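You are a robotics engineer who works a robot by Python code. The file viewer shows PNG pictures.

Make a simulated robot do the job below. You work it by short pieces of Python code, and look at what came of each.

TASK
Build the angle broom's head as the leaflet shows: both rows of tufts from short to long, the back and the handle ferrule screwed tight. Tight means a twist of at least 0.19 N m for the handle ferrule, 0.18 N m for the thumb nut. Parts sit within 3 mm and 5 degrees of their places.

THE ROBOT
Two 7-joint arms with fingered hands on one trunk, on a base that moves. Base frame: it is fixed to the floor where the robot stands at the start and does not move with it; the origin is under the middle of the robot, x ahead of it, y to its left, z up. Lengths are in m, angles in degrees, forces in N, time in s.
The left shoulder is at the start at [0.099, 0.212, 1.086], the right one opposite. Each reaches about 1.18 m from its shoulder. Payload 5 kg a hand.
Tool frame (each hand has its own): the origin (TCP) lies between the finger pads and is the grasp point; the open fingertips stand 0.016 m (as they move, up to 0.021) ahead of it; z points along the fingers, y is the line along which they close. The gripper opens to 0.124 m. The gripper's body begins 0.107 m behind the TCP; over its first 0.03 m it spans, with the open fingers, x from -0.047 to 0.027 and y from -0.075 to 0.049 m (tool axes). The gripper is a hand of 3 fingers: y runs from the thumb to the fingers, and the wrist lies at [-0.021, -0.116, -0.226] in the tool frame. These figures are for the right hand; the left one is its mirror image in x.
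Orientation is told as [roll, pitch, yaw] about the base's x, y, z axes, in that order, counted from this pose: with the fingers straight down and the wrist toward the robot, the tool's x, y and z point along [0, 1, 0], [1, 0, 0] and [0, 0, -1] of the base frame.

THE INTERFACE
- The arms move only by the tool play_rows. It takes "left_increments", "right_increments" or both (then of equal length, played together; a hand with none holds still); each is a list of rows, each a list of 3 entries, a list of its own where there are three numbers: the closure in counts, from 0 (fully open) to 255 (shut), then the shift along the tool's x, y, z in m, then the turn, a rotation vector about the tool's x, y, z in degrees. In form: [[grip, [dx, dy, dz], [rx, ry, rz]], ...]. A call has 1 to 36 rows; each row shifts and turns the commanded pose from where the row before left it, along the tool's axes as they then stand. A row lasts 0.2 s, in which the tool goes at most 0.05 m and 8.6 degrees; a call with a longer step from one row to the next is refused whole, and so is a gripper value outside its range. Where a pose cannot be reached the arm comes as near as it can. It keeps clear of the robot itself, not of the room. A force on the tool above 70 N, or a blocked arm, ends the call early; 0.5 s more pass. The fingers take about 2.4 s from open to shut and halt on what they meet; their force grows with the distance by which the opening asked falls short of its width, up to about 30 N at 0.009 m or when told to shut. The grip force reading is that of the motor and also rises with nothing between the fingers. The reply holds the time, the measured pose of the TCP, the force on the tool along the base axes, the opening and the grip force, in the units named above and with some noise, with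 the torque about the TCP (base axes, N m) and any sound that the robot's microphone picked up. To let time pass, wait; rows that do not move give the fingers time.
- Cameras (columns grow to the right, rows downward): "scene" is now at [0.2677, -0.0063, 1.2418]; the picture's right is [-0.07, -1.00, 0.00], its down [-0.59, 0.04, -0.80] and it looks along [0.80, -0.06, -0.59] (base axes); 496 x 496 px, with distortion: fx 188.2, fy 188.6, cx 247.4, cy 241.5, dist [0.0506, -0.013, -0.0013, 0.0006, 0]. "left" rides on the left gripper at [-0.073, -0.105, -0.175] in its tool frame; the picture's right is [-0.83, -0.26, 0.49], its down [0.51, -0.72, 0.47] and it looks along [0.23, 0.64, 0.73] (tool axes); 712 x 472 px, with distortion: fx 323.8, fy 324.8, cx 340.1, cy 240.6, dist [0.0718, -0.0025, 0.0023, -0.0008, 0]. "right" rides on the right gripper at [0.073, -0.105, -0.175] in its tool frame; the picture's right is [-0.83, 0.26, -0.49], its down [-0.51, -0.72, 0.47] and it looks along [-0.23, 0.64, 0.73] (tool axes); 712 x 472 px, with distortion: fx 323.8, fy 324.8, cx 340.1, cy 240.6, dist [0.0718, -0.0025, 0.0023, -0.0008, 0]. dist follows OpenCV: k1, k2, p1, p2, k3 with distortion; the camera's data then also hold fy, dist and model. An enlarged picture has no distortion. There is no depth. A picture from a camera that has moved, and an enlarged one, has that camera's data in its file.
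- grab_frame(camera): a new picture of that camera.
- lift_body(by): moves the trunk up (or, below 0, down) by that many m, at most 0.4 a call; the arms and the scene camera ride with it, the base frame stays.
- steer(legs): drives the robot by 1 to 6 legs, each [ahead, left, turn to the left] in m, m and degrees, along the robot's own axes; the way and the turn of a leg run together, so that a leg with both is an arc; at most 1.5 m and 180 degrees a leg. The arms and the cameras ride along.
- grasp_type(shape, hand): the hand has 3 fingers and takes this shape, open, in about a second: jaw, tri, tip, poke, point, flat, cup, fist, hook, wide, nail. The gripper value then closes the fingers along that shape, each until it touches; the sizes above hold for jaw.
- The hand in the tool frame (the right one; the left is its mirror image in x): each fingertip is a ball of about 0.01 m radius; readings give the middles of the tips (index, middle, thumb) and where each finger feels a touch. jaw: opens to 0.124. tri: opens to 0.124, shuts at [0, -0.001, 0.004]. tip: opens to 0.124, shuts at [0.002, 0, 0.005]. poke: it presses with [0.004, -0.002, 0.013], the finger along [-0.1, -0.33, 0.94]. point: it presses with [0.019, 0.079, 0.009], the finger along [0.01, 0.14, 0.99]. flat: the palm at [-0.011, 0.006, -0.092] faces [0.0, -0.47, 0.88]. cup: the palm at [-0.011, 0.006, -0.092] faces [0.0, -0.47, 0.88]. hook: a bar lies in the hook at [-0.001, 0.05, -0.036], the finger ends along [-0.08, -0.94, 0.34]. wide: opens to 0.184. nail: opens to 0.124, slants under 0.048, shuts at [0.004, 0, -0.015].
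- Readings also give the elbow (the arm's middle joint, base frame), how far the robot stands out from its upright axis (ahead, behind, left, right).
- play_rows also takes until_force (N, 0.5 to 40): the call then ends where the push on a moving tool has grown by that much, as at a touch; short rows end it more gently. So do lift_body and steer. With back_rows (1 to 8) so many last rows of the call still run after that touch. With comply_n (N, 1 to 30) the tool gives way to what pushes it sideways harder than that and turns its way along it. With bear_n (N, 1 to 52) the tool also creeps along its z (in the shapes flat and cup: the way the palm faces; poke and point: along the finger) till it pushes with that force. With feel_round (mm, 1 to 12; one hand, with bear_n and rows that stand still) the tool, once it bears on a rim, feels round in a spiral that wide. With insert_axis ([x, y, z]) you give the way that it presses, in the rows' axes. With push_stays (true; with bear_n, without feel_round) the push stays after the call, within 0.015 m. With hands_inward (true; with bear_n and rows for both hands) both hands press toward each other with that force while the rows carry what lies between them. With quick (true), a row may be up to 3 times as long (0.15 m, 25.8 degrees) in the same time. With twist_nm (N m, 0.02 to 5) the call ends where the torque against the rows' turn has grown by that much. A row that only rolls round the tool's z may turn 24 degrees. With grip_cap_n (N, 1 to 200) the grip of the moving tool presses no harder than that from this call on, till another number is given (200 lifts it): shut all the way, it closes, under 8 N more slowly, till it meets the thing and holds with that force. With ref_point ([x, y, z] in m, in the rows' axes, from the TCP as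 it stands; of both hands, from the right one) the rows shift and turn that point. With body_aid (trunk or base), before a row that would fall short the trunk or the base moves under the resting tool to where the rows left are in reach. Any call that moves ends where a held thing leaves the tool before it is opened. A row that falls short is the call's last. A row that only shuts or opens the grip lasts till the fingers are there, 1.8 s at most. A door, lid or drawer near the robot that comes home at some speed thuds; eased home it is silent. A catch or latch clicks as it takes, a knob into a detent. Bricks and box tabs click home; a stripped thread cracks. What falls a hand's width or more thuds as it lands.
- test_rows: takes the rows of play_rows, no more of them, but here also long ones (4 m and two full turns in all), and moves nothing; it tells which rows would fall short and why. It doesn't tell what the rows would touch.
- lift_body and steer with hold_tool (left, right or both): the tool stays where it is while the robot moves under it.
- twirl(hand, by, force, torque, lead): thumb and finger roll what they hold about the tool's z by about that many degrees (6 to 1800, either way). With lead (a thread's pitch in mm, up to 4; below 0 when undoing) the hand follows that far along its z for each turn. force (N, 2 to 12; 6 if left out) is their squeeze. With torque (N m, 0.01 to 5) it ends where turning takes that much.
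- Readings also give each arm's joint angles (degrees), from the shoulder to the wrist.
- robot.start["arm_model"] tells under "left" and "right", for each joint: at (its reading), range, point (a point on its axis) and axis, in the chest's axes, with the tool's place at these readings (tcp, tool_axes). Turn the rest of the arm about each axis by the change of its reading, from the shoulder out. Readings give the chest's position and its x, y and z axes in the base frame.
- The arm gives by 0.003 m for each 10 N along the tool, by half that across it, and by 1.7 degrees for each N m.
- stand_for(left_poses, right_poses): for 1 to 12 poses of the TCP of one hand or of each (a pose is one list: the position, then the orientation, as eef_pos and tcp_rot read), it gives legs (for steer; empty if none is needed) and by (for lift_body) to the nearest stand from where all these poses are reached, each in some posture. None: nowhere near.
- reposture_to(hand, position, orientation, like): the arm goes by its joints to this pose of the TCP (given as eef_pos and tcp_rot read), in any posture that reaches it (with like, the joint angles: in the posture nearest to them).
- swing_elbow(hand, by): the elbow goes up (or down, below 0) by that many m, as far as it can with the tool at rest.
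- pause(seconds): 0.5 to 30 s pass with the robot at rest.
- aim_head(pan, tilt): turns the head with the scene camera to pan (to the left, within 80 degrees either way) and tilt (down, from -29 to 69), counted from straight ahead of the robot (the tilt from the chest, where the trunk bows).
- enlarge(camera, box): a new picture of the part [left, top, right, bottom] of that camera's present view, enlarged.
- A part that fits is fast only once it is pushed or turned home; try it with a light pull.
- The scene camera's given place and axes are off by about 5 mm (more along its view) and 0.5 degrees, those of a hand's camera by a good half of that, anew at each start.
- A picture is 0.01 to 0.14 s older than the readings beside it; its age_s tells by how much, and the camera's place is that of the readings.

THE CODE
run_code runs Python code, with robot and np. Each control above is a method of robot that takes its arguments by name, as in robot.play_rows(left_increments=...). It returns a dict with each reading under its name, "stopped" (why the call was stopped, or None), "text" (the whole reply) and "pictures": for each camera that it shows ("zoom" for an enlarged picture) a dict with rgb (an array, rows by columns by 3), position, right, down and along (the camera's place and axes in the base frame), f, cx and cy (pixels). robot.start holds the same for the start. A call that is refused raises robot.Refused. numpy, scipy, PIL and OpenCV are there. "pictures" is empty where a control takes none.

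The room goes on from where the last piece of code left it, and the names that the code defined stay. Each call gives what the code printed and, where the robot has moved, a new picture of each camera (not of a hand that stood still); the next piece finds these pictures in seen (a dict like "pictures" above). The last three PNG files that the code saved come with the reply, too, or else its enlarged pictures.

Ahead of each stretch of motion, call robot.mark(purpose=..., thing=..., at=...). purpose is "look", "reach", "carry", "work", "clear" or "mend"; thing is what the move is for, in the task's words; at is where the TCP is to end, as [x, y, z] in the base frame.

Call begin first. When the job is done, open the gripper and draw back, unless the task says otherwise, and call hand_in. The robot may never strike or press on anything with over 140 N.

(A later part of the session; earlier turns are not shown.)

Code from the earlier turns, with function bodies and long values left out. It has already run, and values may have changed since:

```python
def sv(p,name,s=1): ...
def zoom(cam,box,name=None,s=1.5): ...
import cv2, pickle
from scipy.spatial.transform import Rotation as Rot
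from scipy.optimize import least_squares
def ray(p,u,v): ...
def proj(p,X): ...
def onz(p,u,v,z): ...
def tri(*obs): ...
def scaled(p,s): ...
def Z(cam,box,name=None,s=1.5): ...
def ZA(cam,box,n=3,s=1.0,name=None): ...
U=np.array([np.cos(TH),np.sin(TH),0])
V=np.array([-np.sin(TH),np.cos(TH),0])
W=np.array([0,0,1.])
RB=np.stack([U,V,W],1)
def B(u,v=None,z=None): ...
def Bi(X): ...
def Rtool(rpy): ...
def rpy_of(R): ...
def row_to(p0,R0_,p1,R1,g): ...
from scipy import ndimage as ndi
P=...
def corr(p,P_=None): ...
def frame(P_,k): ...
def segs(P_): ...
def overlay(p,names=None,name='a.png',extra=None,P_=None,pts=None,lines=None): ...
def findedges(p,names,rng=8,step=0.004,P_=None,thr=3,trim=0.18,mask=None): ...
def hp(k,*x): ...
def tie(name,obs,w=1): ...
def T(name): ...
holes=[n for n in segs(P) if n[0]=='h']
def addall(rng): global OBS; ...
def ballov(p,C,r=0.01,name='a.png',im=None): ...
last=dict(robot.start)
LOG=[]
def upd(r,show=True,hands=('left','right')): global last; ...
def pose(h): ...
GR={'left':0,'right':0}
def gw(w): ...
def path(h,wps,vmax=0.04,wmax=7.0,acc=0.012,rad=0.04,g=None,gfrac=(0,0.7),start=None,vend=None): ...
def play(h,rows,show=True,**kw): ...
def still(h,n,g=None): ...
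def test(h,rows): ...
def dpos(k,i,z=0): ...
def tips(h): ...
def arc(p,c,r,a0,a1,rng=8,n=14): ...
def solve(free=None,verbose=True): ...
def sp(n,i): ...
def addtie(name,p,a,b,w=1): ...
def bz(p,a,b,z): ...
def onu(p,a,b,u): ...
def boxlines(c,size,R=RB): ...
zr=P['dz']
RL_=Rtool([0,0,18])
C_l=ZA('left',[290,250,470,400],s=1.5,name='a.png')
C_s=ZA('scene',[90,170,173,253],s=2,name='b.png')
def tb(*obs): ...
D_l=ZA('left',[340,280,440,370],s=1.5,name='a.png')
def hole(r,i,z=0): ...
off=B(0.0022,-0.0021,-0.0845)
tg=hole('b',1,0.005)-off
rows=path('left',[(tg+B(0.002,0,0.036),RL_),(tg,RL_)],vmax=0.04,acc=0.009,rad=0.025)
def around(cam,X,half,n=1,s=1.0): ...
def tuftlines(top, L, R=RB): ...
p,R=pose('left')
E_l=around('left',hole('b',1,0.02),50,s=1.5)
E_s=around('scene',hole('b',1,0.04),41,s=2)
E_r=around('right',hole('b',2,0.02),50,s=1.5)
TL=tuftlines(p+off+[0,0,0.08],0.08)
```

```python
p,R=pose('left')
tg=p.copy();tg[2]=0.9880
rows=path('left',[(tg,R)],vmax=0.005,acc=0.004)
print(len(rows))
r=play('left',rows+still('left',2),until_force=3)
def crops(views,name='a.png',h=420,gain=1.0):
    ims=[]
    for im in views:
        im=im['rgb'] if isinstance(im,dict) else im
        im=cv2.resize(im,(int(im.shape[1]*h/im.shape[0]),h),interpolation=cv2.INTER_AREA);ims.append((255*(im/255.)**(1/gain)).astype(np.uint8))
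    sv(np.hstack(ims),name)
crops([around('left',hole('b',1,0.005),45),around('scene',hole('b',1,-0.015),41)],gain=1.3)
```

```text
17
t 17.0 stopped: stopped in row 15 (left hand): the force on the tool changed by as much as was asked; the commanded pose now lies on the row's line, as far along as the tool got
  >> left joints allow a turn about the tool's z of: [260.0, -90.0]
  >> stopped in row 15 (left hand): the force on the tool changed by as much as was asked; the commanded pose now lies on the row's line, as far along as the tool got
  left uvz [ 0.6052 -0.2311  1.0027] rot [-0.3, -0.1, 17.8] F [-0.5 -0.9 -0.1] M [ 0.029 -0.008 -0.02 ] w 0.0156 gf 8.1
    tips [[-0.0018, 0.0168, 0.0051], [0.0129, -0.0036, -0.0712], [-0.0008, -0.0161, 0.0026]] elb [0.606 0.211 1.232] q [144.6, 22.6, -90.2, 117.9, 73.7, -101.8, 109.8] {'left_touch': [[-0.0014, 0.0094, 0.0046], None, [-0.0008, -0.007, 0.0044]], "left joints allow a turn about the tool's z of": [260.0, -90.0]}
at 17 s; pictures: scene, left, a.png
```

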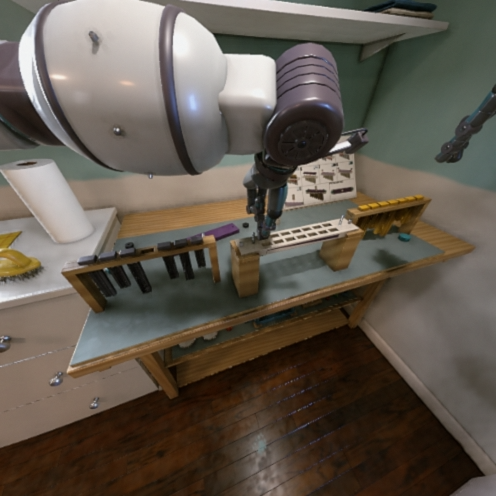

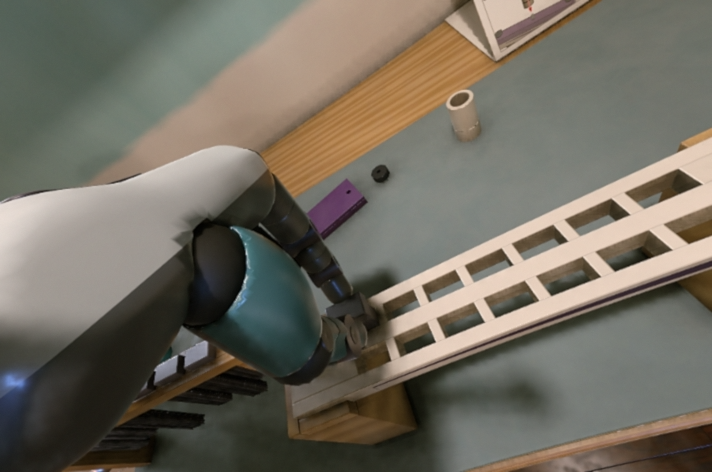

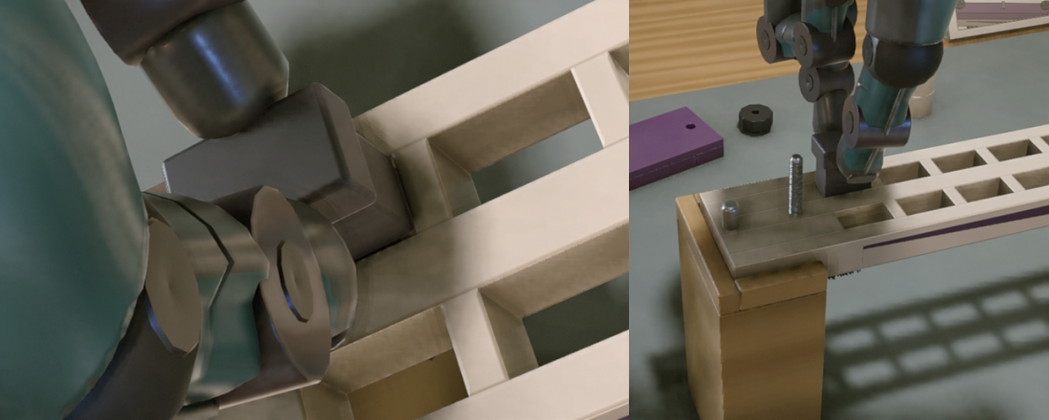

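```python
p,R=pose('left')
tg=p.copy();tg[2]=0.9880
rows=path('left',[(tg,R)],vmax=0.005,acc=0.004)
r=play('left',rows+still('left',2),until_force=5)
crops([around('left',hole('b',1,0.005),45),around('scene',hole('b',1,-0.015),41)],gain=1.3)
```

```text
t 18.6 stopped: None
  >> left joints allow a turn about the tool's z of: [260.0, -90.0]
  left uvz [ 0.6041 -0.2309  0.9891] rot [-0.3, -0.1, 17.8] F [-0.2 -0.7 -0.9] M [-0.012 -0.007  0.   ] w 0.0156 gf 7.6
    tips [[-0.0018, 0.0168, 0.0051], [0.0129, -0.0036, -0.0712], [-0.0005, -0.0163, 0.0033]] elb [0.611 0.211 1.223] q [143.6, 22.5, -90.9, 118.4, 72.4, -101.5, 110.6] {'left_mean force': [-0.37, -0.39, -0.53], 'left_touch': [[-0.0016, 0.0094, 0.005], None, [-0.0016, -0.0062, 0.0039]], "left joints allow a turn about the tool's z of": [260.0, -90.0]}
at 19 s; pictures: scene, left, a.png
```

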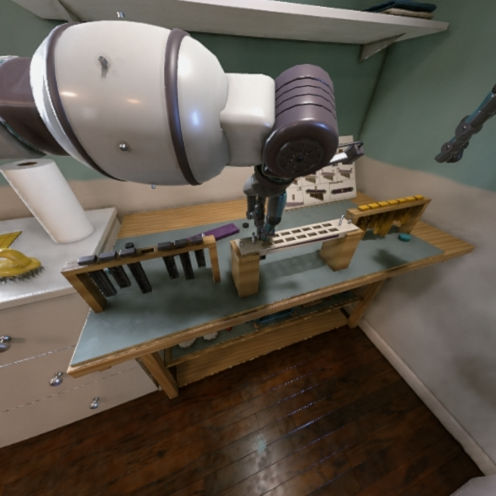

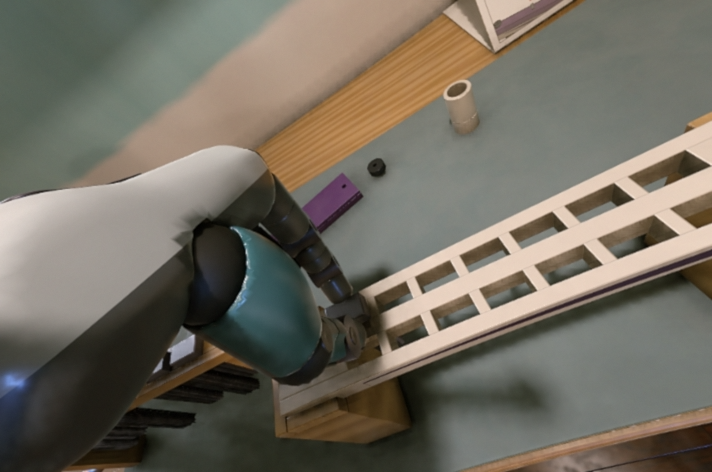

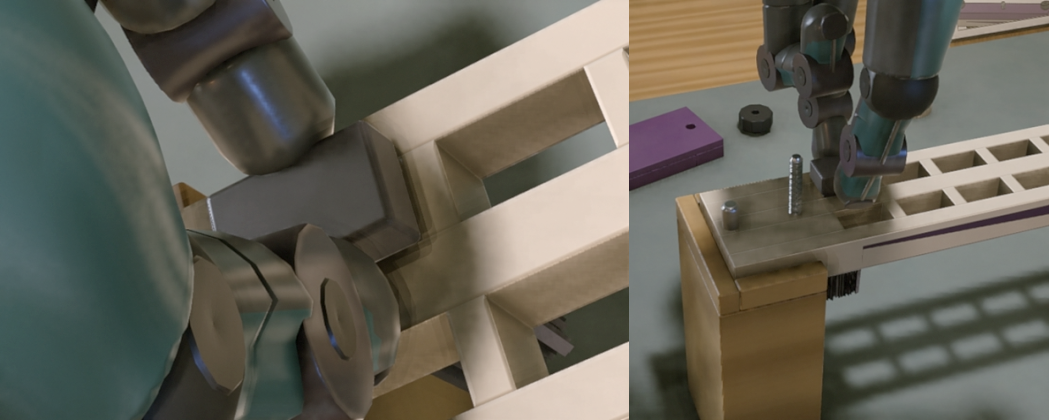

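```python
YAW=15.0
RH={'left':Rtool([0,0,18]),'right':Rtool([0,0,12])}
OFF={'left':B(0.0015,-0.0014,0),'right':B(0.0015,0.0014,0)}
def tpos(k,i): return B(0.6440,(0.0288 if k=='d' else -0.6786)+(4-i)*0.036,P['dz'])
TLEN=lambda n:0.080+0.009*(n-1)
def fetch(h,k,i,thing,first=False,zrel=None):
    R=RH[h];p,R0_=pose(h);g=tpos(k,i)-OFF[h]*[1,1,0]+B(0.0012,0,0);g[2]=0.9860
    if not first:
        robot.mark(purpose='clear',thing='tuft just set',at=[p[0],p[1],1.04])
        play(h,still(h,1,gw(0.028)),show=False)
        p,R0_=pose(h)
    robot.mark(purpose='reach',thing=thing,at=list(g))
    wp=([] if first else [([p[0],p[1],1.05],R0_)])+[([g[0],g[1],1.05],R),(g+[0,0,0.012],R)]
    rows=path(h,wp,vmax=0.04,acc=0.010,rad=0.022,g=gw(0.028))
    t=test(h,rows); assert t.startswith('every'),t
    play(h,rows,show=False)
    r=play(h,path(h,[(g,R)],vmax=0.005,acc=0.004)+still(h,1),show=False,until_force=6)
    print('at grip',Bi(pose(h)[0]),'aim',Bi(g),r['stopped'],r[h+'_tcp_rot'])
    r=play(h,still(h,2,255),show=False,grip_cap_n=8)
    print('grip w',r[h+'_grip_width'],'F',Bi(r[h+'_wrist_force']).round(1),'tips',r[h+'_fingertips'][::2],'touch',r.get(h+'_touch'))
    tc=r.get(h+'_touch'); assert tc and tc[0] and tc[2] and 0.012<r[h+'_grip_width']<0.019
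    return r
HOLD={}
def carry(h,row,n,thing):
    R=RH[h];p,R0_=pose(h);L=TLEN(n)
    dz=p[2]-(P['dz']+0.009)       # TCP over the tuft's top
    HOLD[h]=dz
    tg=hole(row,n,0.005+L+dz)-OFF[h]; ztop=P['hz']+0.042+L+dz
    robot.mark(purpose='carry',thing=thing,at=list(hole(row,n,0.016)-OFF[h]))
    rows=path(h,[([p[0],p[1],ztop],R0_),([tg[0],tg[1],ztop],R),(tg,R)],vmax=0.035,acc=0.008,rad=0.022)
    t=test(h,rows); assert t.startswith('every'),t
    r=play(h,rows+still(h,1),show=False)
    print('hover',Bi(pose(h)[0]),'err mm',(1000*Bi(pose(h)[0]-tg)).round(1),r[h+'_tcp_rot'],r['stopped'],'w',r[h+'_grip_width'],'touch',r.get(h+'_touch'),'q',r[h+'_joint angles'],'elb',Bi(r[h+'_elbow']).round(2))
    return r
def look(h,row,n,d=(0,0,0),new=True,gain=1.6):
    global V_h,V_s
    p,R=pose(h);L=TLEN(n);tip=p+OFF[h]-[0,0,HOLD[h]+L]+B(*d)/1000
    if new: V_h=around(h,tip,28,s=1.0);V_s=around('scene',tip,20,s=1.0)
    c=[tip+B(a*0.0051,b*0.010,0) for a,b in((1,1),(1,-1),(-1,-1),(-1,1))]
    top=p+OFF[h]-[0,0,HOLD[h]+0.027];c2=[top+B(a*0.006,b*0.0117,0) for a,b in((1,1),(1,-1),(-1,-1),(-1,1))]
    LL=[(c[i],c[(i+1)%4]) for i in range(4)]+[(c[i],c[i]+(c2[i]-c[i])*.3) for i in range(4)]
    ims=[]
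    for v in (V_h,V_s):
        v=dict(v);v['rgb']=(255*(v['rgb']/255.)**(1/gain)).astype(np.uint8);ims.append(overlay(v,[f'h{row}{n}{x}' for x in 'BRFL'],None,lines=LL))
    crops(ims,h=475)
    print('tip - hole mm',(1000*Bi(tip-hole(row,n))).round(1))
fetch('left','d',7,'second dark tuft')
carry('left','b',2,'second dark tuft')
look('left','b',2)
```

```text
at grip [ 0.6427 -0.0795  0.9853] aim [ 0.6437 -0.0778  0.986 ] None [0.3, 0.0, 18.0]
grip w 0.0141 F [ 1.7 -0.5  2.4] tips [[-0.0032, 0.0163, 0.0047], [-0.0003, -0.0163, 0.003]] touch [[-0.0019, 0.0116, 0.0086], None, [-0.0014, -0.0082, 0.0038]]
hover [ 0.6045 -0.2619  1.0699] err mm [-0.2  0.  -1.2] [0.2, 0.0, 18.0] None w 0.014 touch [[-0.0008, 0.0092, 0.0049], None, [-0.0002, -0.0083, 0.0037]] q [148.7, 18.6, -86.9, 110.9, 78.4, -104.0, 106.1] elb [0.6  0.18 1.27]
tip - hole mm [-0.2  0.   3.8]
at 29 s; pictures: scene, left, a.png
```

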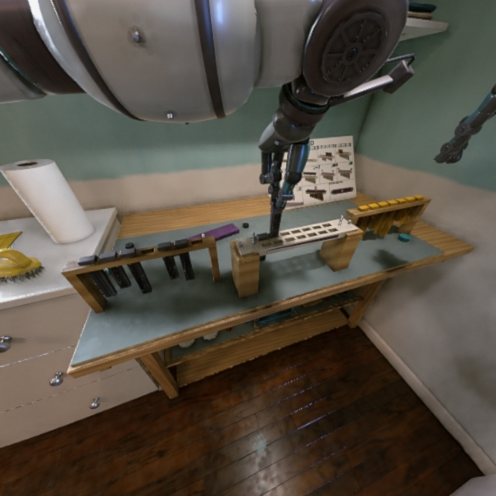

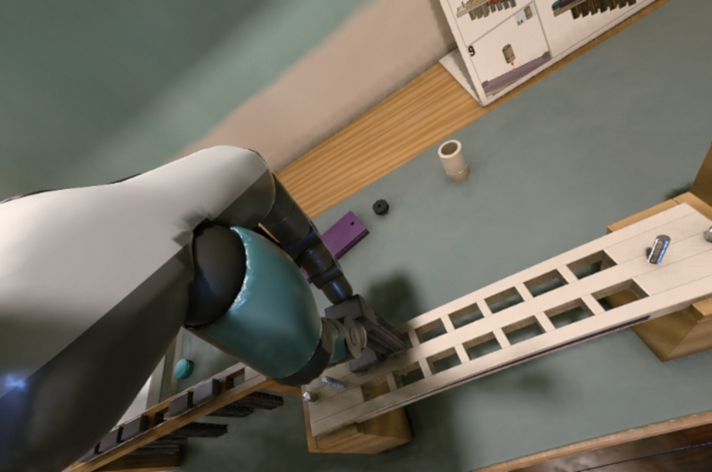

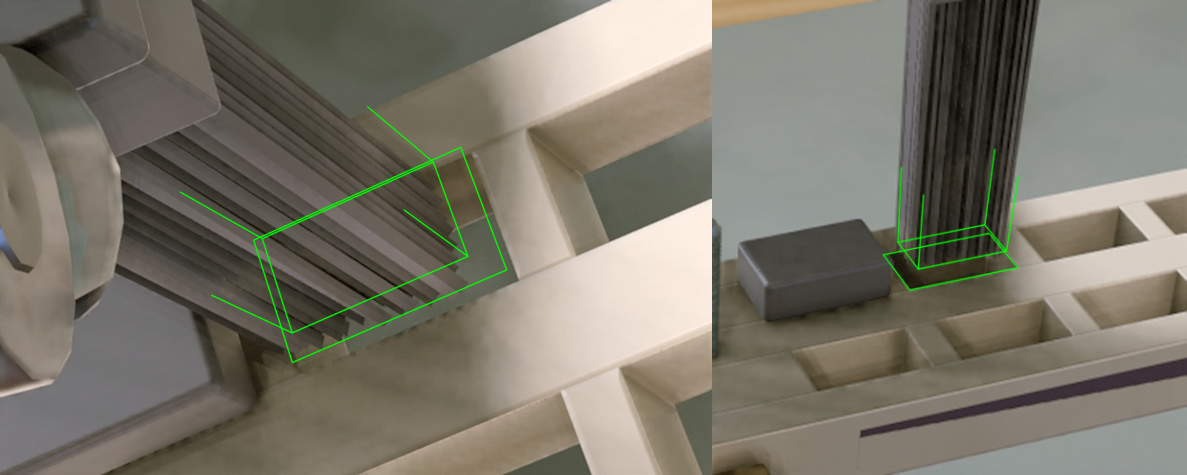

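```python
def refit(v,names,rng=(18,6,3)):
    """small turn of this one view so that the head's holes fit"""
    v=dict(v)
    for g in rng:
        E=findedges(v,names,g,thr=4)
        if len(E)<12: print('few edges',len(E));return v
        S=segs(P);X=np.array([S[e[0]][0]+(S[e[0]][1]-S[e[0]][0])*e[1] for e in E]);xy=np.array([e[2] for e in E]);nn=np.array([e[3] for e in E])
        def mk(x):
            q=dict(v);q['position']=np.array(v['position'])+x[:3]*1e-3;Rm=Rot.from_rotvec(x[3:]*1e-3).as_matrix()
            for k in('right','down','along'): q[k]=Rm@np.array(v[k])
            return q
        s=least_squares(lambda x:np.concatenate([((proj(corr(mk(x)),X)-xy)*nn).sum(1),x[:3]/0.5,x[3:]/2]),np.zeros(6),loss='soft_l1')
        v=mk(s.x)
    v['rms']=np.sqrt(np.median(s.fun[:-6]**2));v['nE']=len(E)
    return v
def samepose(v,w):
    v=dict(v)
    for k in('position','right','down','along'): v[k]=w[k]
    return v
def strip(v,tip,L,s0=0.002,s1=0.04):
    q=corr(v);d=tip-q['position'];d[2]=0;d/=np.linalg.norm(d);n=np.array([d[1],-d[0],0])
    t=np.arange(-0.018,0.01801,0.0001);s=np.arange(0.06,-0.008,-0.0002)
    hw=lambda s_:(abs(n@U)*(0.0051+0.0008*s_/(L-.027))+abs(n@V)*(0.010+0.0015*s_/(L-.027)))
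    X=tip+t[None,:,None]*n*(hw(s)/hw(0))[:,None,None]+s[:,None,None]*W
    x=proj(q,X.reshape(-1,3)).reshape(len(s),len(t),2).astype(np.float32)
    im=cv2.remap(v['rgb'],x[...,0],x[...,1],cv2.INTER_LINEAR);im=(255*(im/255.)**(1/1.7))
    sel=(s>s0)&(s<s1);g=np.gradient(ndi.gaussian_filter(im,(3,1.5,0)),axis=1)[sel]
    pr=np.percentile(np.linalg.norm(g,axis=2),35,axis=0)
    ed=[]
    for sg in(-1,1):
        idx=np.where(np.abs(t-sg*hw(0))<0.0045)[0][::-sg]   # from outside in
        a=pr[idx];th=max(0.35*a.max(),0.8)
        k=next((i for i in range(1,len(a)-1) if a[i]>th and a[i]>=a[i-1] and a[i]>=a[i+1]),int(np.argmax(a)));ed.append(t[idx[k]])
    im=im.astype(np.uint8).copy()
    for sg,e in zip((-1,1),ed):
        c=int(round((sg*hw(0)+0.018)/0.0001));im[-40:,c]=(0,255,0);c=int(round((e+0.018)/0.0001));im[:30,c]=(255,0,0);im[-70:-25,c]=(255,0,0)
    im[300,::4]=(0,255,0)
    return n,np.mean(ed),ed[1]-ed[0]-2*hw(0),im
def est(h,row,n,gain=1.6):
    global V_h,V_s
    p,R=pose(h);L=TLEN(n);tip=p+OFF[h]-[0,0,HOLD[h]+L]
    free=[f'h{r}{i}{x}' for r in 'bf' for i in range(1,8) for x in 'BRFL' if (r=='f' and (row=='b' or i>n)) or (r=='b' and row=='b' and i>n)]+['HF']
    if row=='f': free+=['HR','HL']
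    V_h=around(h,tip+[0,0,0.01],45,s=1.0);V_s=around('scene',tip+[0,0,0.02],30,s=1.0)
    Wd=refit(around(h,hole('f',n),80,s=1.0),free,(8,4,3));V_h=samepose(V_h,Wd)
    a=strip(V_h,tip,L);b=strip(V_s,tip,L)
    d=np.linalg.solve(np.array([Bi(a[0])[:2],Bi(b[0])[:2]]),[a[1],b[1]])*1.15
    t2=tip+B(d[0],d[1],0)
    c=[t2+B(a_*0.0051,b_*0.010,0) for a_,b_ in((1,1),(1,-1),(-1,-1),(-1,1))]
    v=dict(V_h);v['rgb']=(255*(v['rgb']/255.)**(1/gain)).astype(np.uint8)
    o=overlay(v,[f'h{r}{i}{x}' for r in 'bf' for i in(n,n+1) for x in 'BRFL' if r==row or i==n],None,lines=[(c[i],c[(i+1)%4]) for i in range(4)])
    crops([o[60:420,120:600],a[3],b[3]],h=340)
    e=Bi(t2-hole(row,n))
    print('fit',round(Wd.get('rms',-1),2),Wd.get('nE'),'offs mm',round(a[1]*1e3,1),round(b[1]*1e3,1),'width err',round(a[2]*1e3,1),round(b[2]*1e3,1),'n',Bi(a[0])[:2].round(2),Bi(b[0])[:2].round(2),'| d',(d*1e3).round(1),'tip - hole',(e*1e3).round(1))
    return e
e=est('left','b',2)
```

```text
fit 0.51 135 offs mm -1.2 -0.8 width err -0.8 -0.3 n [ 0.61 -0.79] [-0.48 -0.88] | d [-0.5  1.3] tip - hole [-0.7  1.3  3.8]
at 29 s; pictures: a.png
```

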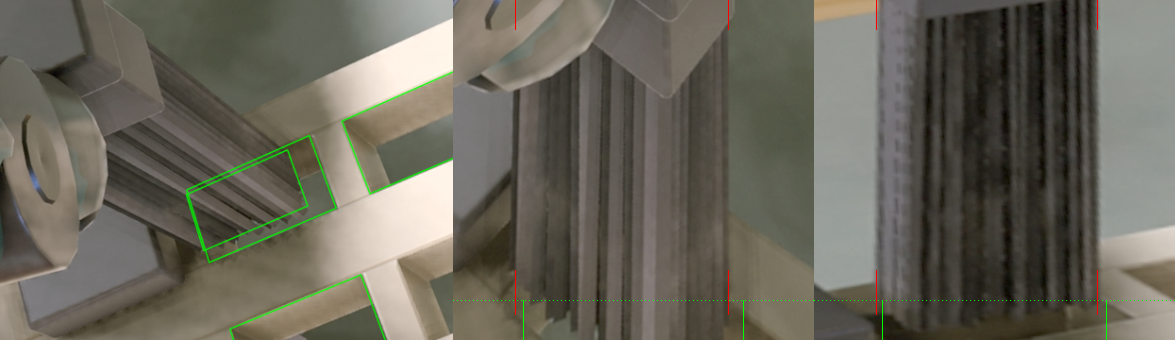

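```python
def insert(h,row,n,e,zend=None):
    p,R=pose(h);c=p-B(e[0],e[1],0)*0.9
    zend=zend or P['hz']+0.009+HOLD[h]+0.002
    rows=[row_to(p,R,c-[0,0,0.0005],R,GR[h])]+path(h,[([c[0],c[1],zend],R)],vmax=0.005,acc=0.003,start=(c-[0,0,0.0005],R))
    r=play(h,rows+still(h,1),show=False,until_force=6)
    print('insert end',Bi(pose(h)[0]),'aim z',round(zend,4),r['stopped'],'F',Bi(r[h+'_wrist_force']).round(1),'w',r[h+'_grip_width'],'tips',r[h+'_fingertips'][::2],'touch',r.get(h+'_touch'))
    return r['stopped'] is None
ok=insert('left','b',2,e)
if ok:
    fetch('left','d',2,'third dark tuft');carry('left','b',3,'third dark tuft');e=est('left','b',3)
```

```text
insert end [ 0.6056 -0.2639  0.9887] aim z 0.9881 None F [-0.2  0.1  0.6] w 0.014 tips [[-0.0032, 0.0155, 0.0041], [-0.0003, -0.0163, 0.003]] touch [[-0.0016, 0.009, 0.0054], None, [-0.0007, -0.0078, 0.004]]
at grip [0.6433 0.1024 0.9848] aim [0.6437 0.1022 0.986 ] None [0.1, 0.0, 17.9]
grip w 0.0178 F [-0.6  0.5  1. ] tips [[-0.0021, 0.02, 0.0049], [0.0005, -0.0138, 0.0029]] touch [[-0.0018, 0.0129, 0.0052], None, [-0.0006, -0.006, 0.0057]]
hover [ 0.6041 -0.2956  1.0809] err mm [-0.6 -2.8  1.3] [-0.4, -0.2, 17.9] None w 0.0164 touch [[-0.0022, 0.0123, 0.0043], None, [-0.0012, -0.0055, 0.0038]] q [150.8, 14.9, -88.2, 106.7, 79.5, -102.4, 106.2] elb [0.59 0.15 1.28]
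fit 0.49 157 offs mm -0.4 -1.2 width err -3.1 -0.4 n [ 0.6 -0.8] [-0.54 -0.84] | d [0.7 1.1] tip - hole [ 0.1 -1.7  6.3]
at 45 s; pictures: scene, left, a.png
```

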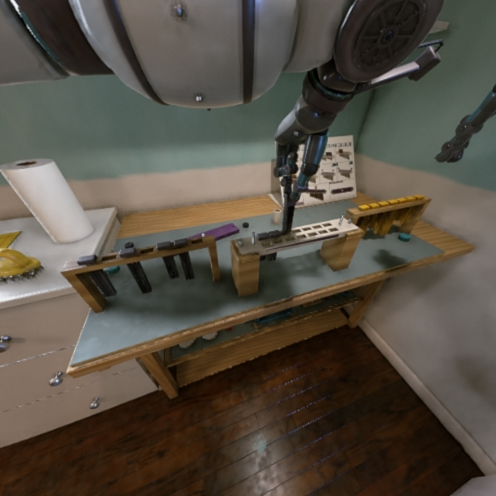

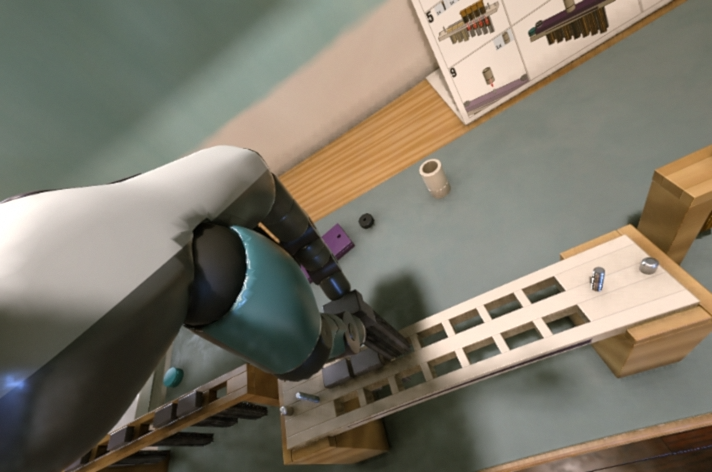

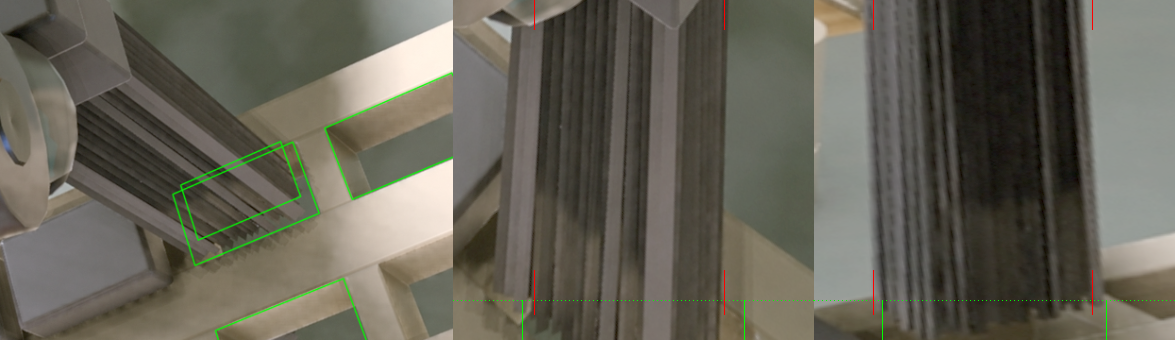

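```python
def strip(v,tip,L):
    q=corr(v);d=tip-q['position'];d[2]=0;d/=np.linalg.norm(d);n=np.array([d[1],-d[0],0])
    t=np.arange(-0.020,0.02001,0.0001);s=np.arange(0.06,-0.008,-0.0002)
    hw=lambda s_:(abs(n@U)*(0.0051+0.0008*s_/(L-.027))+abs(n@V)*(0.010+0.0015*s_/(L-.027)))
    X=tip+t[None,:,None]*n*(hw(s)/hw(0))[:,None,None]+s[:,None,None]*W
    x=proj(q,X.reshape(-1,3)).reshape(len(s),len(t),2).astype(np.float32)
    im=cv2.remap(v['rgb'],x[...,0],x[...,1],cv2.INTER_LINEAR);im=(255*(im/255.)**(1/1.7))
    sel=np.where((s>0.003)&(s<0.05))[0];g=np.linalg.norm(np.gradient(ndi.gaussian_filter(im,(2,1.5,0)),axis=1),axis=2);g=np.sqrt(np.minimum(g,6))
    best=(-1e9,);H0=int(round(hw(0)/0.0001))
    for k in np.arange(-0.07,0.0701,0.004):
        sh=np.array([np.roll(g[i],-int(round(k*s[i]/0.0001))) for i in sel]);pr=0.5*sh.mean(0)+0.5*np.percentile(sh,30,axis=0)
        for c in range(155,246):
            for w in range(-10,9,2):
                a=c-H0-w//2;b=c+H0+w//2
                sc_=pr[a]+pr[b]-0.9*(pr[max(a-32,0):a-7].max()+pr[b+7:b+32].max())-0.1*((w+3)/7)**2
                if sc_>best[0]: best=(sc_,k,c,w,a,b)
    _,k,c,w,a,b=best;im=im.astype(np.uint8).copy()
    for e in(a,b):
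        for i in range(0,300,1):
            if i%40<14: im[i,int(round(e+k*s[i]/0.0001))]=(255,0,0)
    im[300,::4]=(0,255,0);im[-40:,200-H0]=(0,255,0);im[-40:,200+H0]=(0,255,0)
    return n,t[c],k,im,w/10
def est(h,row,n,gain=1.6):
    global V_h,V_s
    p,R=pose(h);L=TLEN(n);tip=p+OFF[h]-[0,0,HOLD[h]+L]
    free=[f'h{r}{i}{x}' for r in 'bf' for i in range(1,8) for x in 'BRFL' if (r=='f' and (row=='b' or i>n)) or (r=='b' and row=='b' and i>n)]+['HF']
    if row=='f' or n>4: free+=['HR']
    V_h=around(h,tip+[0,0,0.01],45,s=1.0);V_s=around('scene',tip+[0,0,0.02],30,s=1.0)
    Wd=refit(around(h,hole('f',n),80,s=1.0),free,(8,4,3));V_h=samepose(V_h,Wd)
    a=strip(V_h,tip,L);b=strip(V_s,tip,L);A=np.array([Bi(a[0])[:2],Bi(b[0])[:2]])
    d=np.linalg.solve(A,[a[1],b[1]]);k=np.linalg.solve(A,[a[2],b[2]])
    t2=tip+B(d[0],d[1],0)
    c=[t2+B(a_*0.0051,b_*0.010,0) for a_,b_ in((1,1),(1,-1),(-1,-1),(-1,1))]
    v=dict(V_h);v['rgb']=(255*(v['rgb']/255.)**(1/gain)).astype(np.uint8)
    o=overlay(v,[f'h{r}{i}{x}' for r in 'bf' for i in(n,n+1) for x in 'BRFL' if r==row or i==n],None,lines=[(c[i],c[(i+1)%4]) for i in range(4)])
    crops([o[80:420,160:560],a[3],b[3]],h=340)
    e=Bi(t2-hole(row,n));hd=d+k*L
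    tc=last.get(h+'_touch');tcc=Bi(R@(np.array(tc[0])+np.array(tc[2]))/2-OFF[h])[:2]
    print('fit',round(Wd.get('rms',-1),2),Wd.get('nE'),'width err',a[4],b[4],'| d tip',(d*1e3).round(1),'slope',k.round(3),'d head',(hd*1e3).round(1),'by touch',(tcc*1e3).round(1),'tip - hole',(e*1e3).round(1))
    return e,k
e,k=est('left','b',3)
```

```text
fit 0.49 157 width err 0.0 0.4 | d tip [-2.   1.9] slope [0.046 0.002] d head [2.5 2. ] by touch [ 2.  -0.2] tip - hole [-2.6 -1.   6.3]
at 45 s; pictures: a.png
```

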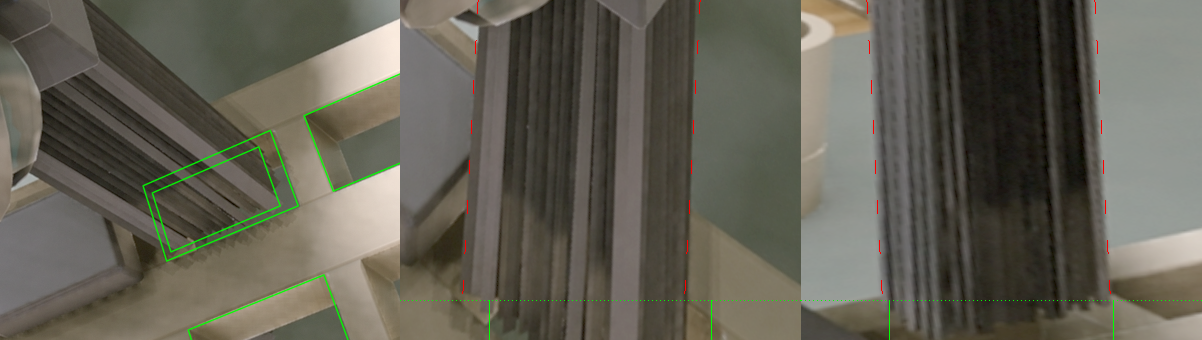

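```python
def insert(h,row,n,e,k,zend=None):
    p,R=pose(h);s=e[:2]-k*e[2];c=p-B(s[0],s[1],0)*0.95
    zend=zend or P['hz']+0.009+HOLD[h]+0.002
    D=p[2]-zend;ax=B(-k[0],-k[1],-1);c1=c+ax*0.0005
    rows=[row_to(p,R,c1,R,GR[h])]+path(h,[(c+ax*D,R)],vmax=0.005,acc=0.003,start=(c1,R))
    r=play(h,rows+still(h,1),show=False,until_force=6)
    print('insert end',Bi(pose(h)[0]),'aim',Bi(c+ax*D),r['stopped'],'F',Bi(r[h+'_wrist_force']).round(1),'w',r[h+'_grip_width'],'tips',r[h+'_fingertips'][::2],'touch',r.get(h+'_touch'))
    return r['stopped'] is None
ok=insert('left','b',3,e,k)
if ok:
    fetch('left','d',5,'fourth dark tuft');carry('left','b',4,'fourth dark tuft');e,k=est('left','b',4)
```

```text
insert end [ 0.6029 -0.2939  1.0022] aim [ 0.6026 -0.2948  0.9876] stopped in row 20 (left hand): the force on the tool changed by as much as was asked; the commanded pose now lies on the row's line, as far along as the tool got F [-0.  -0.9  0.4] w 0.0162 tips [[-0.002, 0.0189, 0.005], [-0.0003, -0.0135, 0.0023]] touch [[-0.0022, 0.0119, 0.0041], None, [-0.0013, -0.005, 0.0043]]
at 50 s; pictures: scene, left
```

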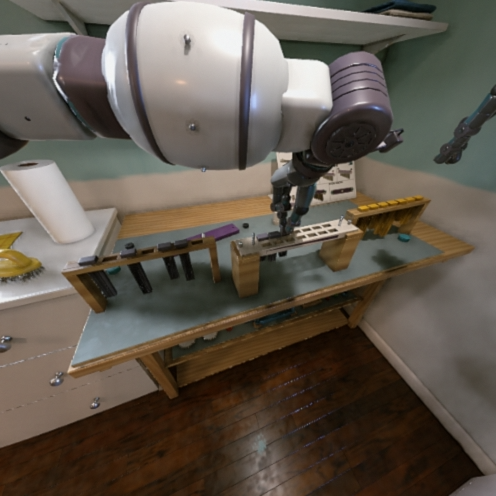

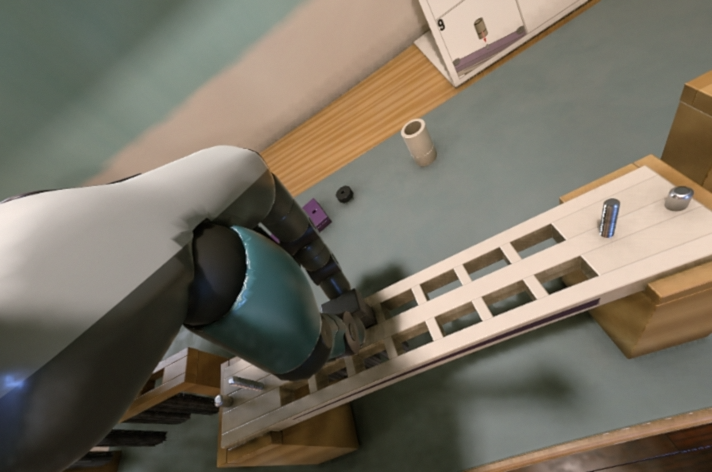

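```python
crops([around('left',hole('b',3,0.008),30),around('scene',hole('b',3,0.005),25)],gain=1.6,h=400)
```

```text
at 50 s; pictures: a.png
```

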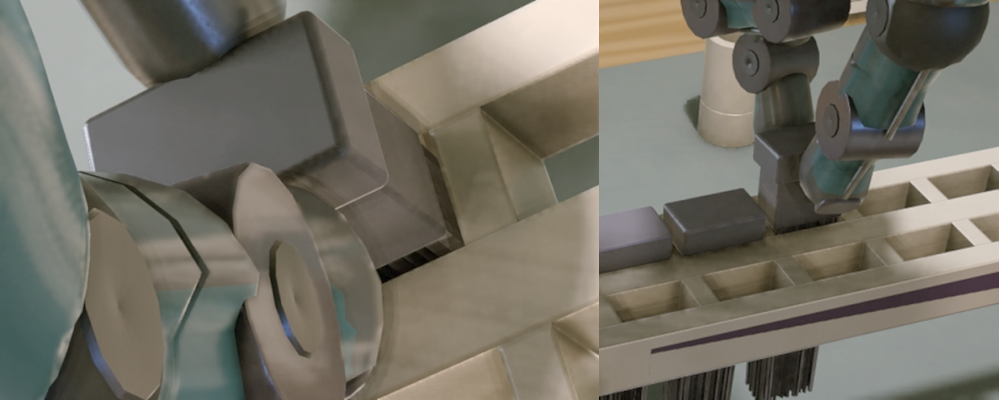

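```python
h='left'
def handview(h,X,half,names,s=1.0,big=80):
    Wd=refit(around(h,X,big,s=1.0),names,(8,4,3));print('fit',Wd.get('rms'),Wd.get('nE'))
    return samepose(around(h,X,half,s=s),Wd)
def gam(v,g=1.6): v=dict(v);v['rgb']=(255*(v['rgb']/255.)**(1/g)).astype(np.uint8);return v
nm=[f'h{r}{i}{x}' for r in 'bf' for i in range(4,8) for x in 'BRFL']
v1=gam(handview('left',hole('b',3,0.003),22,nm));v2=gam(around('scene',hole('b',3,0.005),14))
hn=[f'hb3{x}' for x in 'BRFL']
crops([overlay(v1,hn,None),overlay(v2,hn,None)],h=475);print(v1['rgb'].shape,v2['rgb'].shape)
```

```text
fit 0.29455294506726853 74
(475, 712, 3) (496, 496, 3)
at 50 s; pictures: a.png
```

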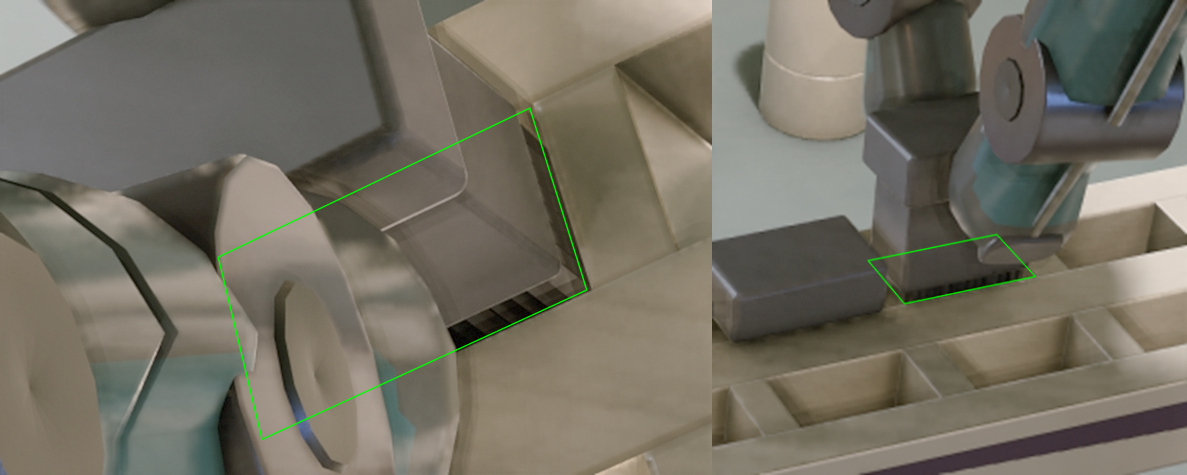

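```python
hc=Bi(hole('b',3))
for dz in(0,0.001,0.002):
    z=P['hz']+dz
    print(dz,'FR',((bz(v1,562,277,z)-hc)*1e3).round(1),'BR',((bz(v1,517,107,z)-hc)*1e3).round(1),'FL',((bz(v2,202,304,z)-hc)*1e3).round(1),'BL',((bz(v2,166,260,z)-hc)*1e3).round(1))
```

```text
0 FR [ -5.2 -10.9   0. ] BR [  7.1 -11.5   0. ] FL [-3.6 10.4  0. ] BL [ 9.5 10.2  0. ]
0.001 FR [ -5.7 -11.3   1. ] BR [  6.6 -11.8   1. ] FL [-4.9 11.2  1. ] BL [ 8.3 11.   1. ]
0.002 FR [ -6.2 -11.6   2. ] BR [  6.  -12.1   2. ] FL [-6.1 11.9  2. ] BL [ 7.  11.7  2. ]
at 50 s; pictures: none, as the robot has not moved
```

```python
def finish(h,du,dv,zend,uf=8):
    p,R=pose(h);c=p+B(du,dv,-0.0003)
    rows=[row_to(p,R,c,R,GR[h])]+path(h,[([c[0],c[1],zend],R)],vmax=0.004,acc=0.002,start=(c,R))
    r=play(h,rows+still(h,1),show=False,until_force=uf)
    print('finish',Bi(pose(h)[0]),r['stopped'],'F',Bi(r[h+'_wrist_force']).round(1),'w',r[h+'_grip_width'],'touch',r.get(h+'_touch'))
    return r['stopped'] is None
ok=finish('left',-0.0008,0,0.9876)
if ok:
    fetch('left','d',5,'fourth dark tuft');carry('left','b',4,'fourth dark tuft');e,k=est('left','b',4)
```

```text
finish [ 0.6032 -0.2931  1.    ] stopped in row 5 (left hand): the force on the tool changed by as much as was asked; the commanded pose now lies on the row's line, as far along as the tool got F [0.  0.1 0.1] w 0.0165 touch [[-0.0014, 0.0126, 0.0051], None, [-0.0012, -0.0051, 0.0025]]
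at 52 s; pictures: scene
```

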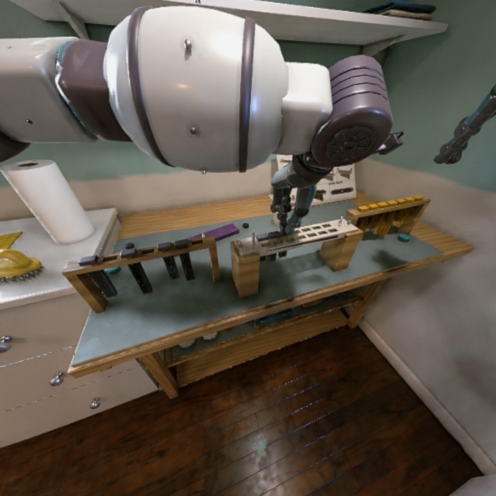

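```python
v1=gam(handview('left',hole('b',3,0.003),22,nm));v2=gam(around('scene',hole('b',3,0.005),14))
crops([overlay(v1,hn,None),overlay(v2,hn,None)],h=475)
for r in LOG[-4:]: print(r['t'],Bi(r['left_eef_pos']),r['left_tcp_rot'],r['left_fingertips'],r['chest position'],r['left_joint angles'])
print(LOG[-1]['text'])
```

```text
fit 0.3383745752473269 75
41.0 [0.6431 0.1023 0.9852] [0.1, 0.1, 17.9] [[-0.0021, 0.02, 0.0049], [0.012, -0.0048, -0.0581], [0.0005, -0.0138, 0.0029]] [0.0823, 0.0003, 1.0972] [144.5, 69.2, -90.1, 137.6, 70.0, -93.7, 83.8]
45.4 [ 0.6041 -0.2956  1.0809] [-0.4, -0.2, 17.9] [[-0.002, 0.0189, 0.005], [0.0116, -0.0027, -0.0717], [-0.0003, -0.0135, 0.0023]] [0.0823, 0.0001, 1.0975] [150.8, 14.9, -88.2, 106.7, 79.5, -102.4, 106.2]
50.0 [ 0.6029 -0.2939  1.0022] [-0.4, -0.2, 17.9] [[-0.002, 0.0189, 0.005], [0.0118, -0.0018, -0.0709], [-0.0003, -0.0135, 0.0023]] [0.0835, -0.0005, 1.1011] [145.6, 15.1, -92.4, 110.7, 74.1, -99.8, 110.8]
51.6 [ 0.6032 -0.2931  1.    ] [-0.4, -0.2, 17.9] [[-0.002, 0.0189, 0.005], [0.0118, -0.0018, -0.0709], [-0.0012, -0.0142, 0.0027]] [0.0832, -0.0004, 1.1011] [145.3, 15.0, -92.3, 110.9, 73.8, -100.0, 111.1]
t: 51.6
left_eef_pos: [0.6585, -0.127, 1.0]
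left_tcp_rot: [-0.4, -0.2, 17.9]
left_wrist_force: [0.0, 0.1, 0.1]
left_moment: [0.0, 0.03, 0.01]
left_grip_width: 0.0165
left_finger_force: 8.0
left_shape: tip
left_fingertips: [[-0.002, 0.0189, 0.005], [0.0118, -0.0018, -0.0709], [-0.0012, -0.0142, 0.0027]]
left_touch: [[-0.0014, 0.0126, 0.0051], -, [-0.0012, -0.0051, 0.0025]]
left_joint angles: [145.3, 15.0, -92.3, 110.9, 73.8, -100.0, 111.1]
left_elbow: [0.5447, 0.2994, 1.2426]
right_eef_pos: [0.5634, -0.4036, 1.1507]
right_tcp_rot: [-0.1, 0.0, 0.1]
right_wrist_force: [0.2, 0.2, 0.0]
right_moment: [0.0, -0.01, 0.0]
right_grip_width: 0.1236
right_finger_force: 0.0
right_shape: jaw
right_fingertips: [[0.0091, 0.0706, 0.0037], [-0.0157, 0.0718, 0.0052], [-0.0002, -0.0719, 0.0014]]
right_joint angles: [99.4, 68.5, -12.7, 123.4, 81.5, -112.9, 38.9]
right_elbow: [0.2795, -0.6546, 1.0392]
left joints allow a turn about the tool's z of: [260.0, -90.0]
trunk travel left (down, up): [-0.278, 0.285]
robot x, y, heading: [-0.0005, -0.0005, 0.0]
stands out: [0.714, 0.297, 0.366, 0.749]
chest position: [0.0832, -0.0004, 1.1011]
chest axes: [[0.8091, 0.0, -0.5877], [0.0, 1.0, 0.0], [0.5877, 0.0, 0.8091]]
head pan, tilt: [-4.0, 36.4]
stopped in row 5 (left hand): the force on the tool changed by as much as was asked; the commanded pose now lies on the row's line, as far along as the tool got
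at 52 s; pictures: a.png
```

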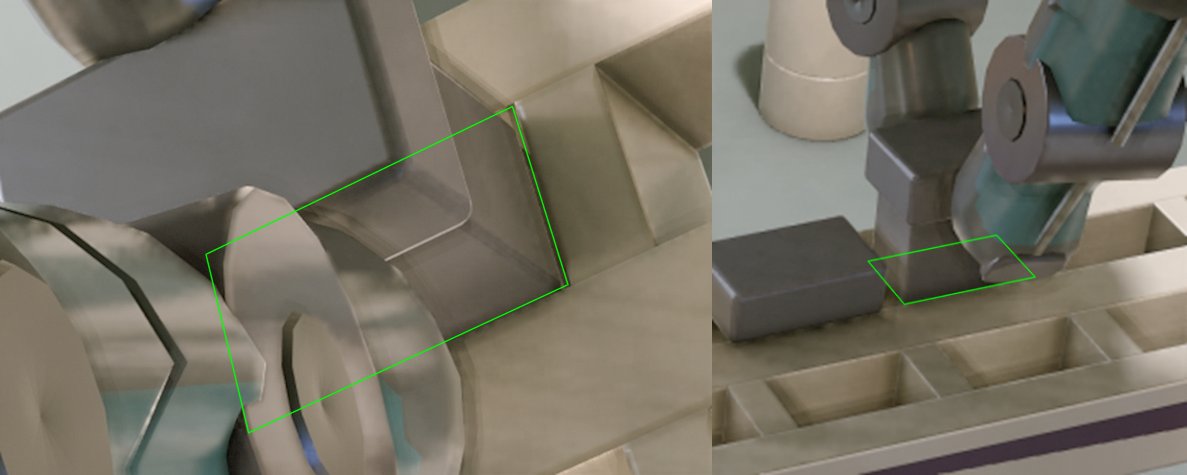

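```python
ok=finish('left',-0.0003,0,0.9876,10)
if ok:
    fetch('left','d',5,'fourth dark tuft');carry('left','b',4,'fourth dark tuft');e,k=est('left','b',4)
```

```text
finish [ 0.6024 -0.2945  0.9871] None F [ 1.   0.3 -0.3] w 0.0143 touch [[-0.0019, 0.0108, 0.0048], None, [-0.001, -0.0059, 0.0047]]
at grip [ 0.6447 -0.008   0.9861] aim [ 0.6437 -0.0058  0.986 ] None [0.0, -0.1, 17.8]
grip w 0.0159 F [ 0.3 -0.2 -0.1] tips [[-0.0031, 0.0161, 0.0048], [0.0002, -0.0164, 0.003]] touch [[-0.0021, 0.0083, 0.0052], None, [-0.0001, -0.0082, 0.0036]]
hover [ 0.6074 -0.3245  1.09  ] err mm [ 2.7 -0.8  0.5] [0.1, 0.4, 18.4] None w 0.0141 touch [[-0.0024, 0.0086, 0.0056], None, [-0.0017, -0.0083, 0.0038]] q [151.4, 11.2, -88.9, 101.5, 80.4, -102.0, 105.0] elb [0.58 0.12 1.29]
fit 0.56 174 width err -1.0 0.8 | d tip [-0.9  2.9] slope [ 0.01  -0.005] d head [0.2 2.4] by touch [-1.3 -0.6] tip - hole [1.8 2.  5.5]
at 65 s; pictures: scene, left, a.png
```

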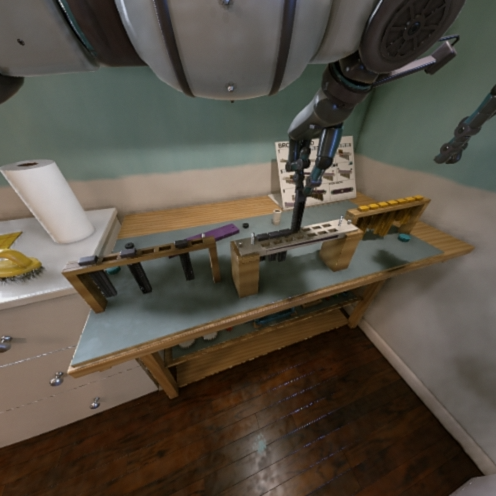

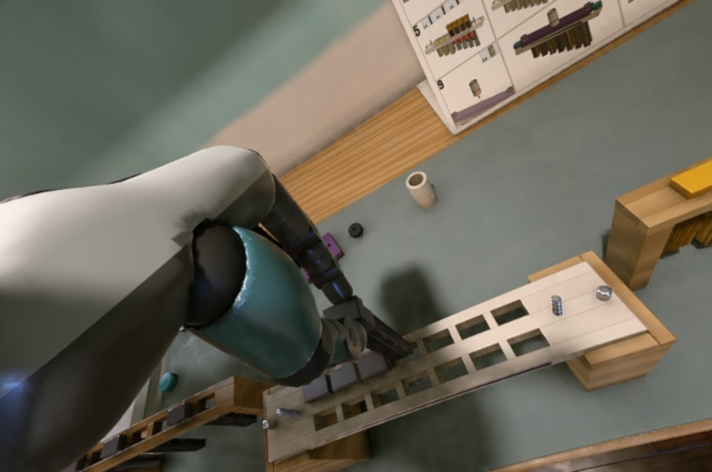

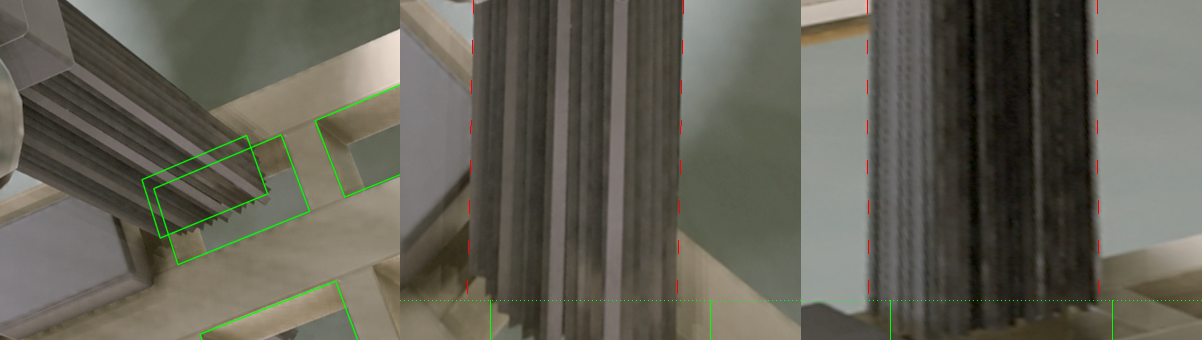

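```python
CMD={};ERR=[]
def play(h,rows,show=True,**kw):
    p,R=CMD.get(h) or pose(h)
    r=robot.play_rows(**{h+'_increments':rows},**kw); GR[h]=rows[-1][0]
    upd(r,show,(h,))
    for g,d,w in rows: p=p+R@np.array(d);R=R@Rot.from_rotvec(w,degrees=True).as_matrix()
    if r['stopped'] or any(k in kw for k in('bear_n','comply_n','ref_point')): CMD.pop(h,None)
    else: CMD[h]=(p,R);ERR.append((r['t'],h,(1000*Bi(pose(h)[0]-p)).round(1)))
    return r
def insert(h,row,n,e,k,zend=None,uf=8):
    p,R=pose(h);s=e[:2]-k*e[2];c=p-B(s[0],s[1],0)*0.95
    zend=zend or P['hz']+0.009+HOLD[h]+0.002
    D=p[2]-zend;ax=B(-k[0],-k[1],-1);c1=c+ax*0.0005
    rows=[row_to(p,R,c1,R,GR[h])]+path(h,[(c+ax*D,R)],vmax=0.005,acc=0.003,start=(c1,R))
    r=play(h,rows+still(h,1),show=False,until_force=uf)
    print('insert end',Bi(pose(h)[0]),'aim',Bi(c+ax*D),(r['stopped'] or '')[:20],'F',Bi(r[h+'_wrist_force']).round(1),'w',r[h+'_grip_width'],'touch',r.get(h+'_touch'))
    return r['stopped'] is None
ok=insert('left','b',4,e,k)
if ok:
    fetch('left','d',1,'fifth dark tuft');carry('left','b',5,'fifth dark tuft');e,k=est('left','b',5)
print(ERR)
```

```text
insert end [ 0.6066 -0.3246  1.0022] aim [ 0.6047 -0.326   0.9885] stopped in row 22 (l F [-0.7 -0.4  0. ] w 0.0138 touch [[-0.0016, 0.0085, 0.0051], None, [-0.001, -0.0075, 0.0036]]
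[]
at 70 s; pictures: scene, left
```

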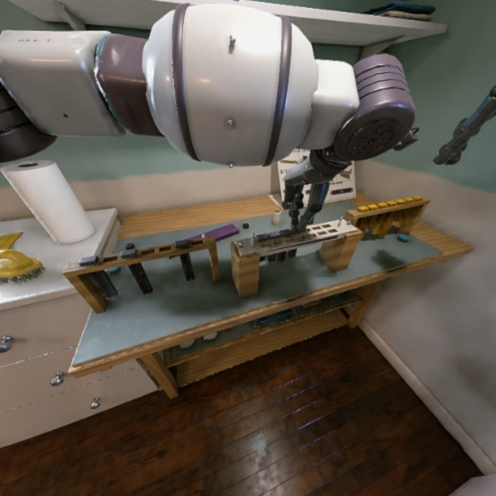

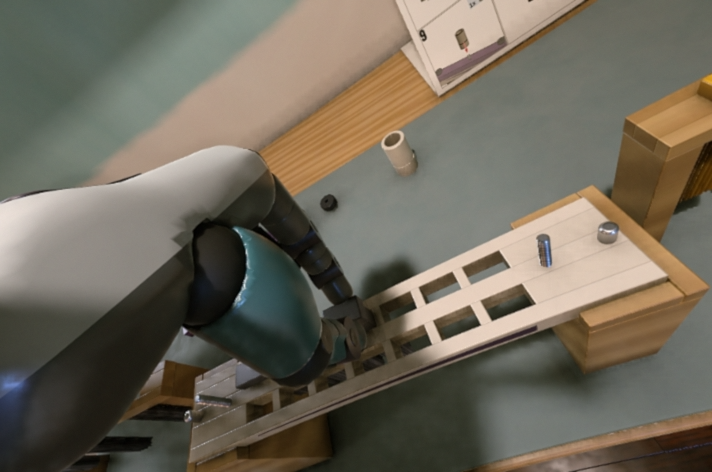

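```python
def neck(h,row,n):
    global v1,v2
    nm=[f'h{r}{i}{x}' for r in 'bf' for i in range(1,8) for x in 'BRFL' if (row=='b' and i>n) or (row=='f' and r=='f' and i>n)]+['HF','HR']
    v1=gam(handview(h,hole(row,n,0.003),22,nm));v2=gam(around('scene',hole(row,n,0.005),14))
    hn=[f'h{row}{n}{x}' for x in 'BRFL']
    a=overlay(v1,hn,None);b=overlay(v2,hn,None);sv(np.hstack([b[:475],a]),'a.png')
    print('raw cam shift at hole px',(proj(corr(around(h,hole(row,n,0.003),22)),hole(row,n))-proj(corr(v1),hole(row,n))).round(1))
neck('left','b',4)
print(last['left_tcp_rot'],last['left_fingertips'])
```

```text
fit 0.7126557481567507 57
raw cam shift at hole px [[  1.7 -23.7]]
[0.1, 0.2, 18.4] [[-0.0031, 0.0161, 0.0048], [0.0139, -0.0031, -0.0712], [0.0006, -0.017, 0.0032]]
at 70 s; pictures: a.png
```

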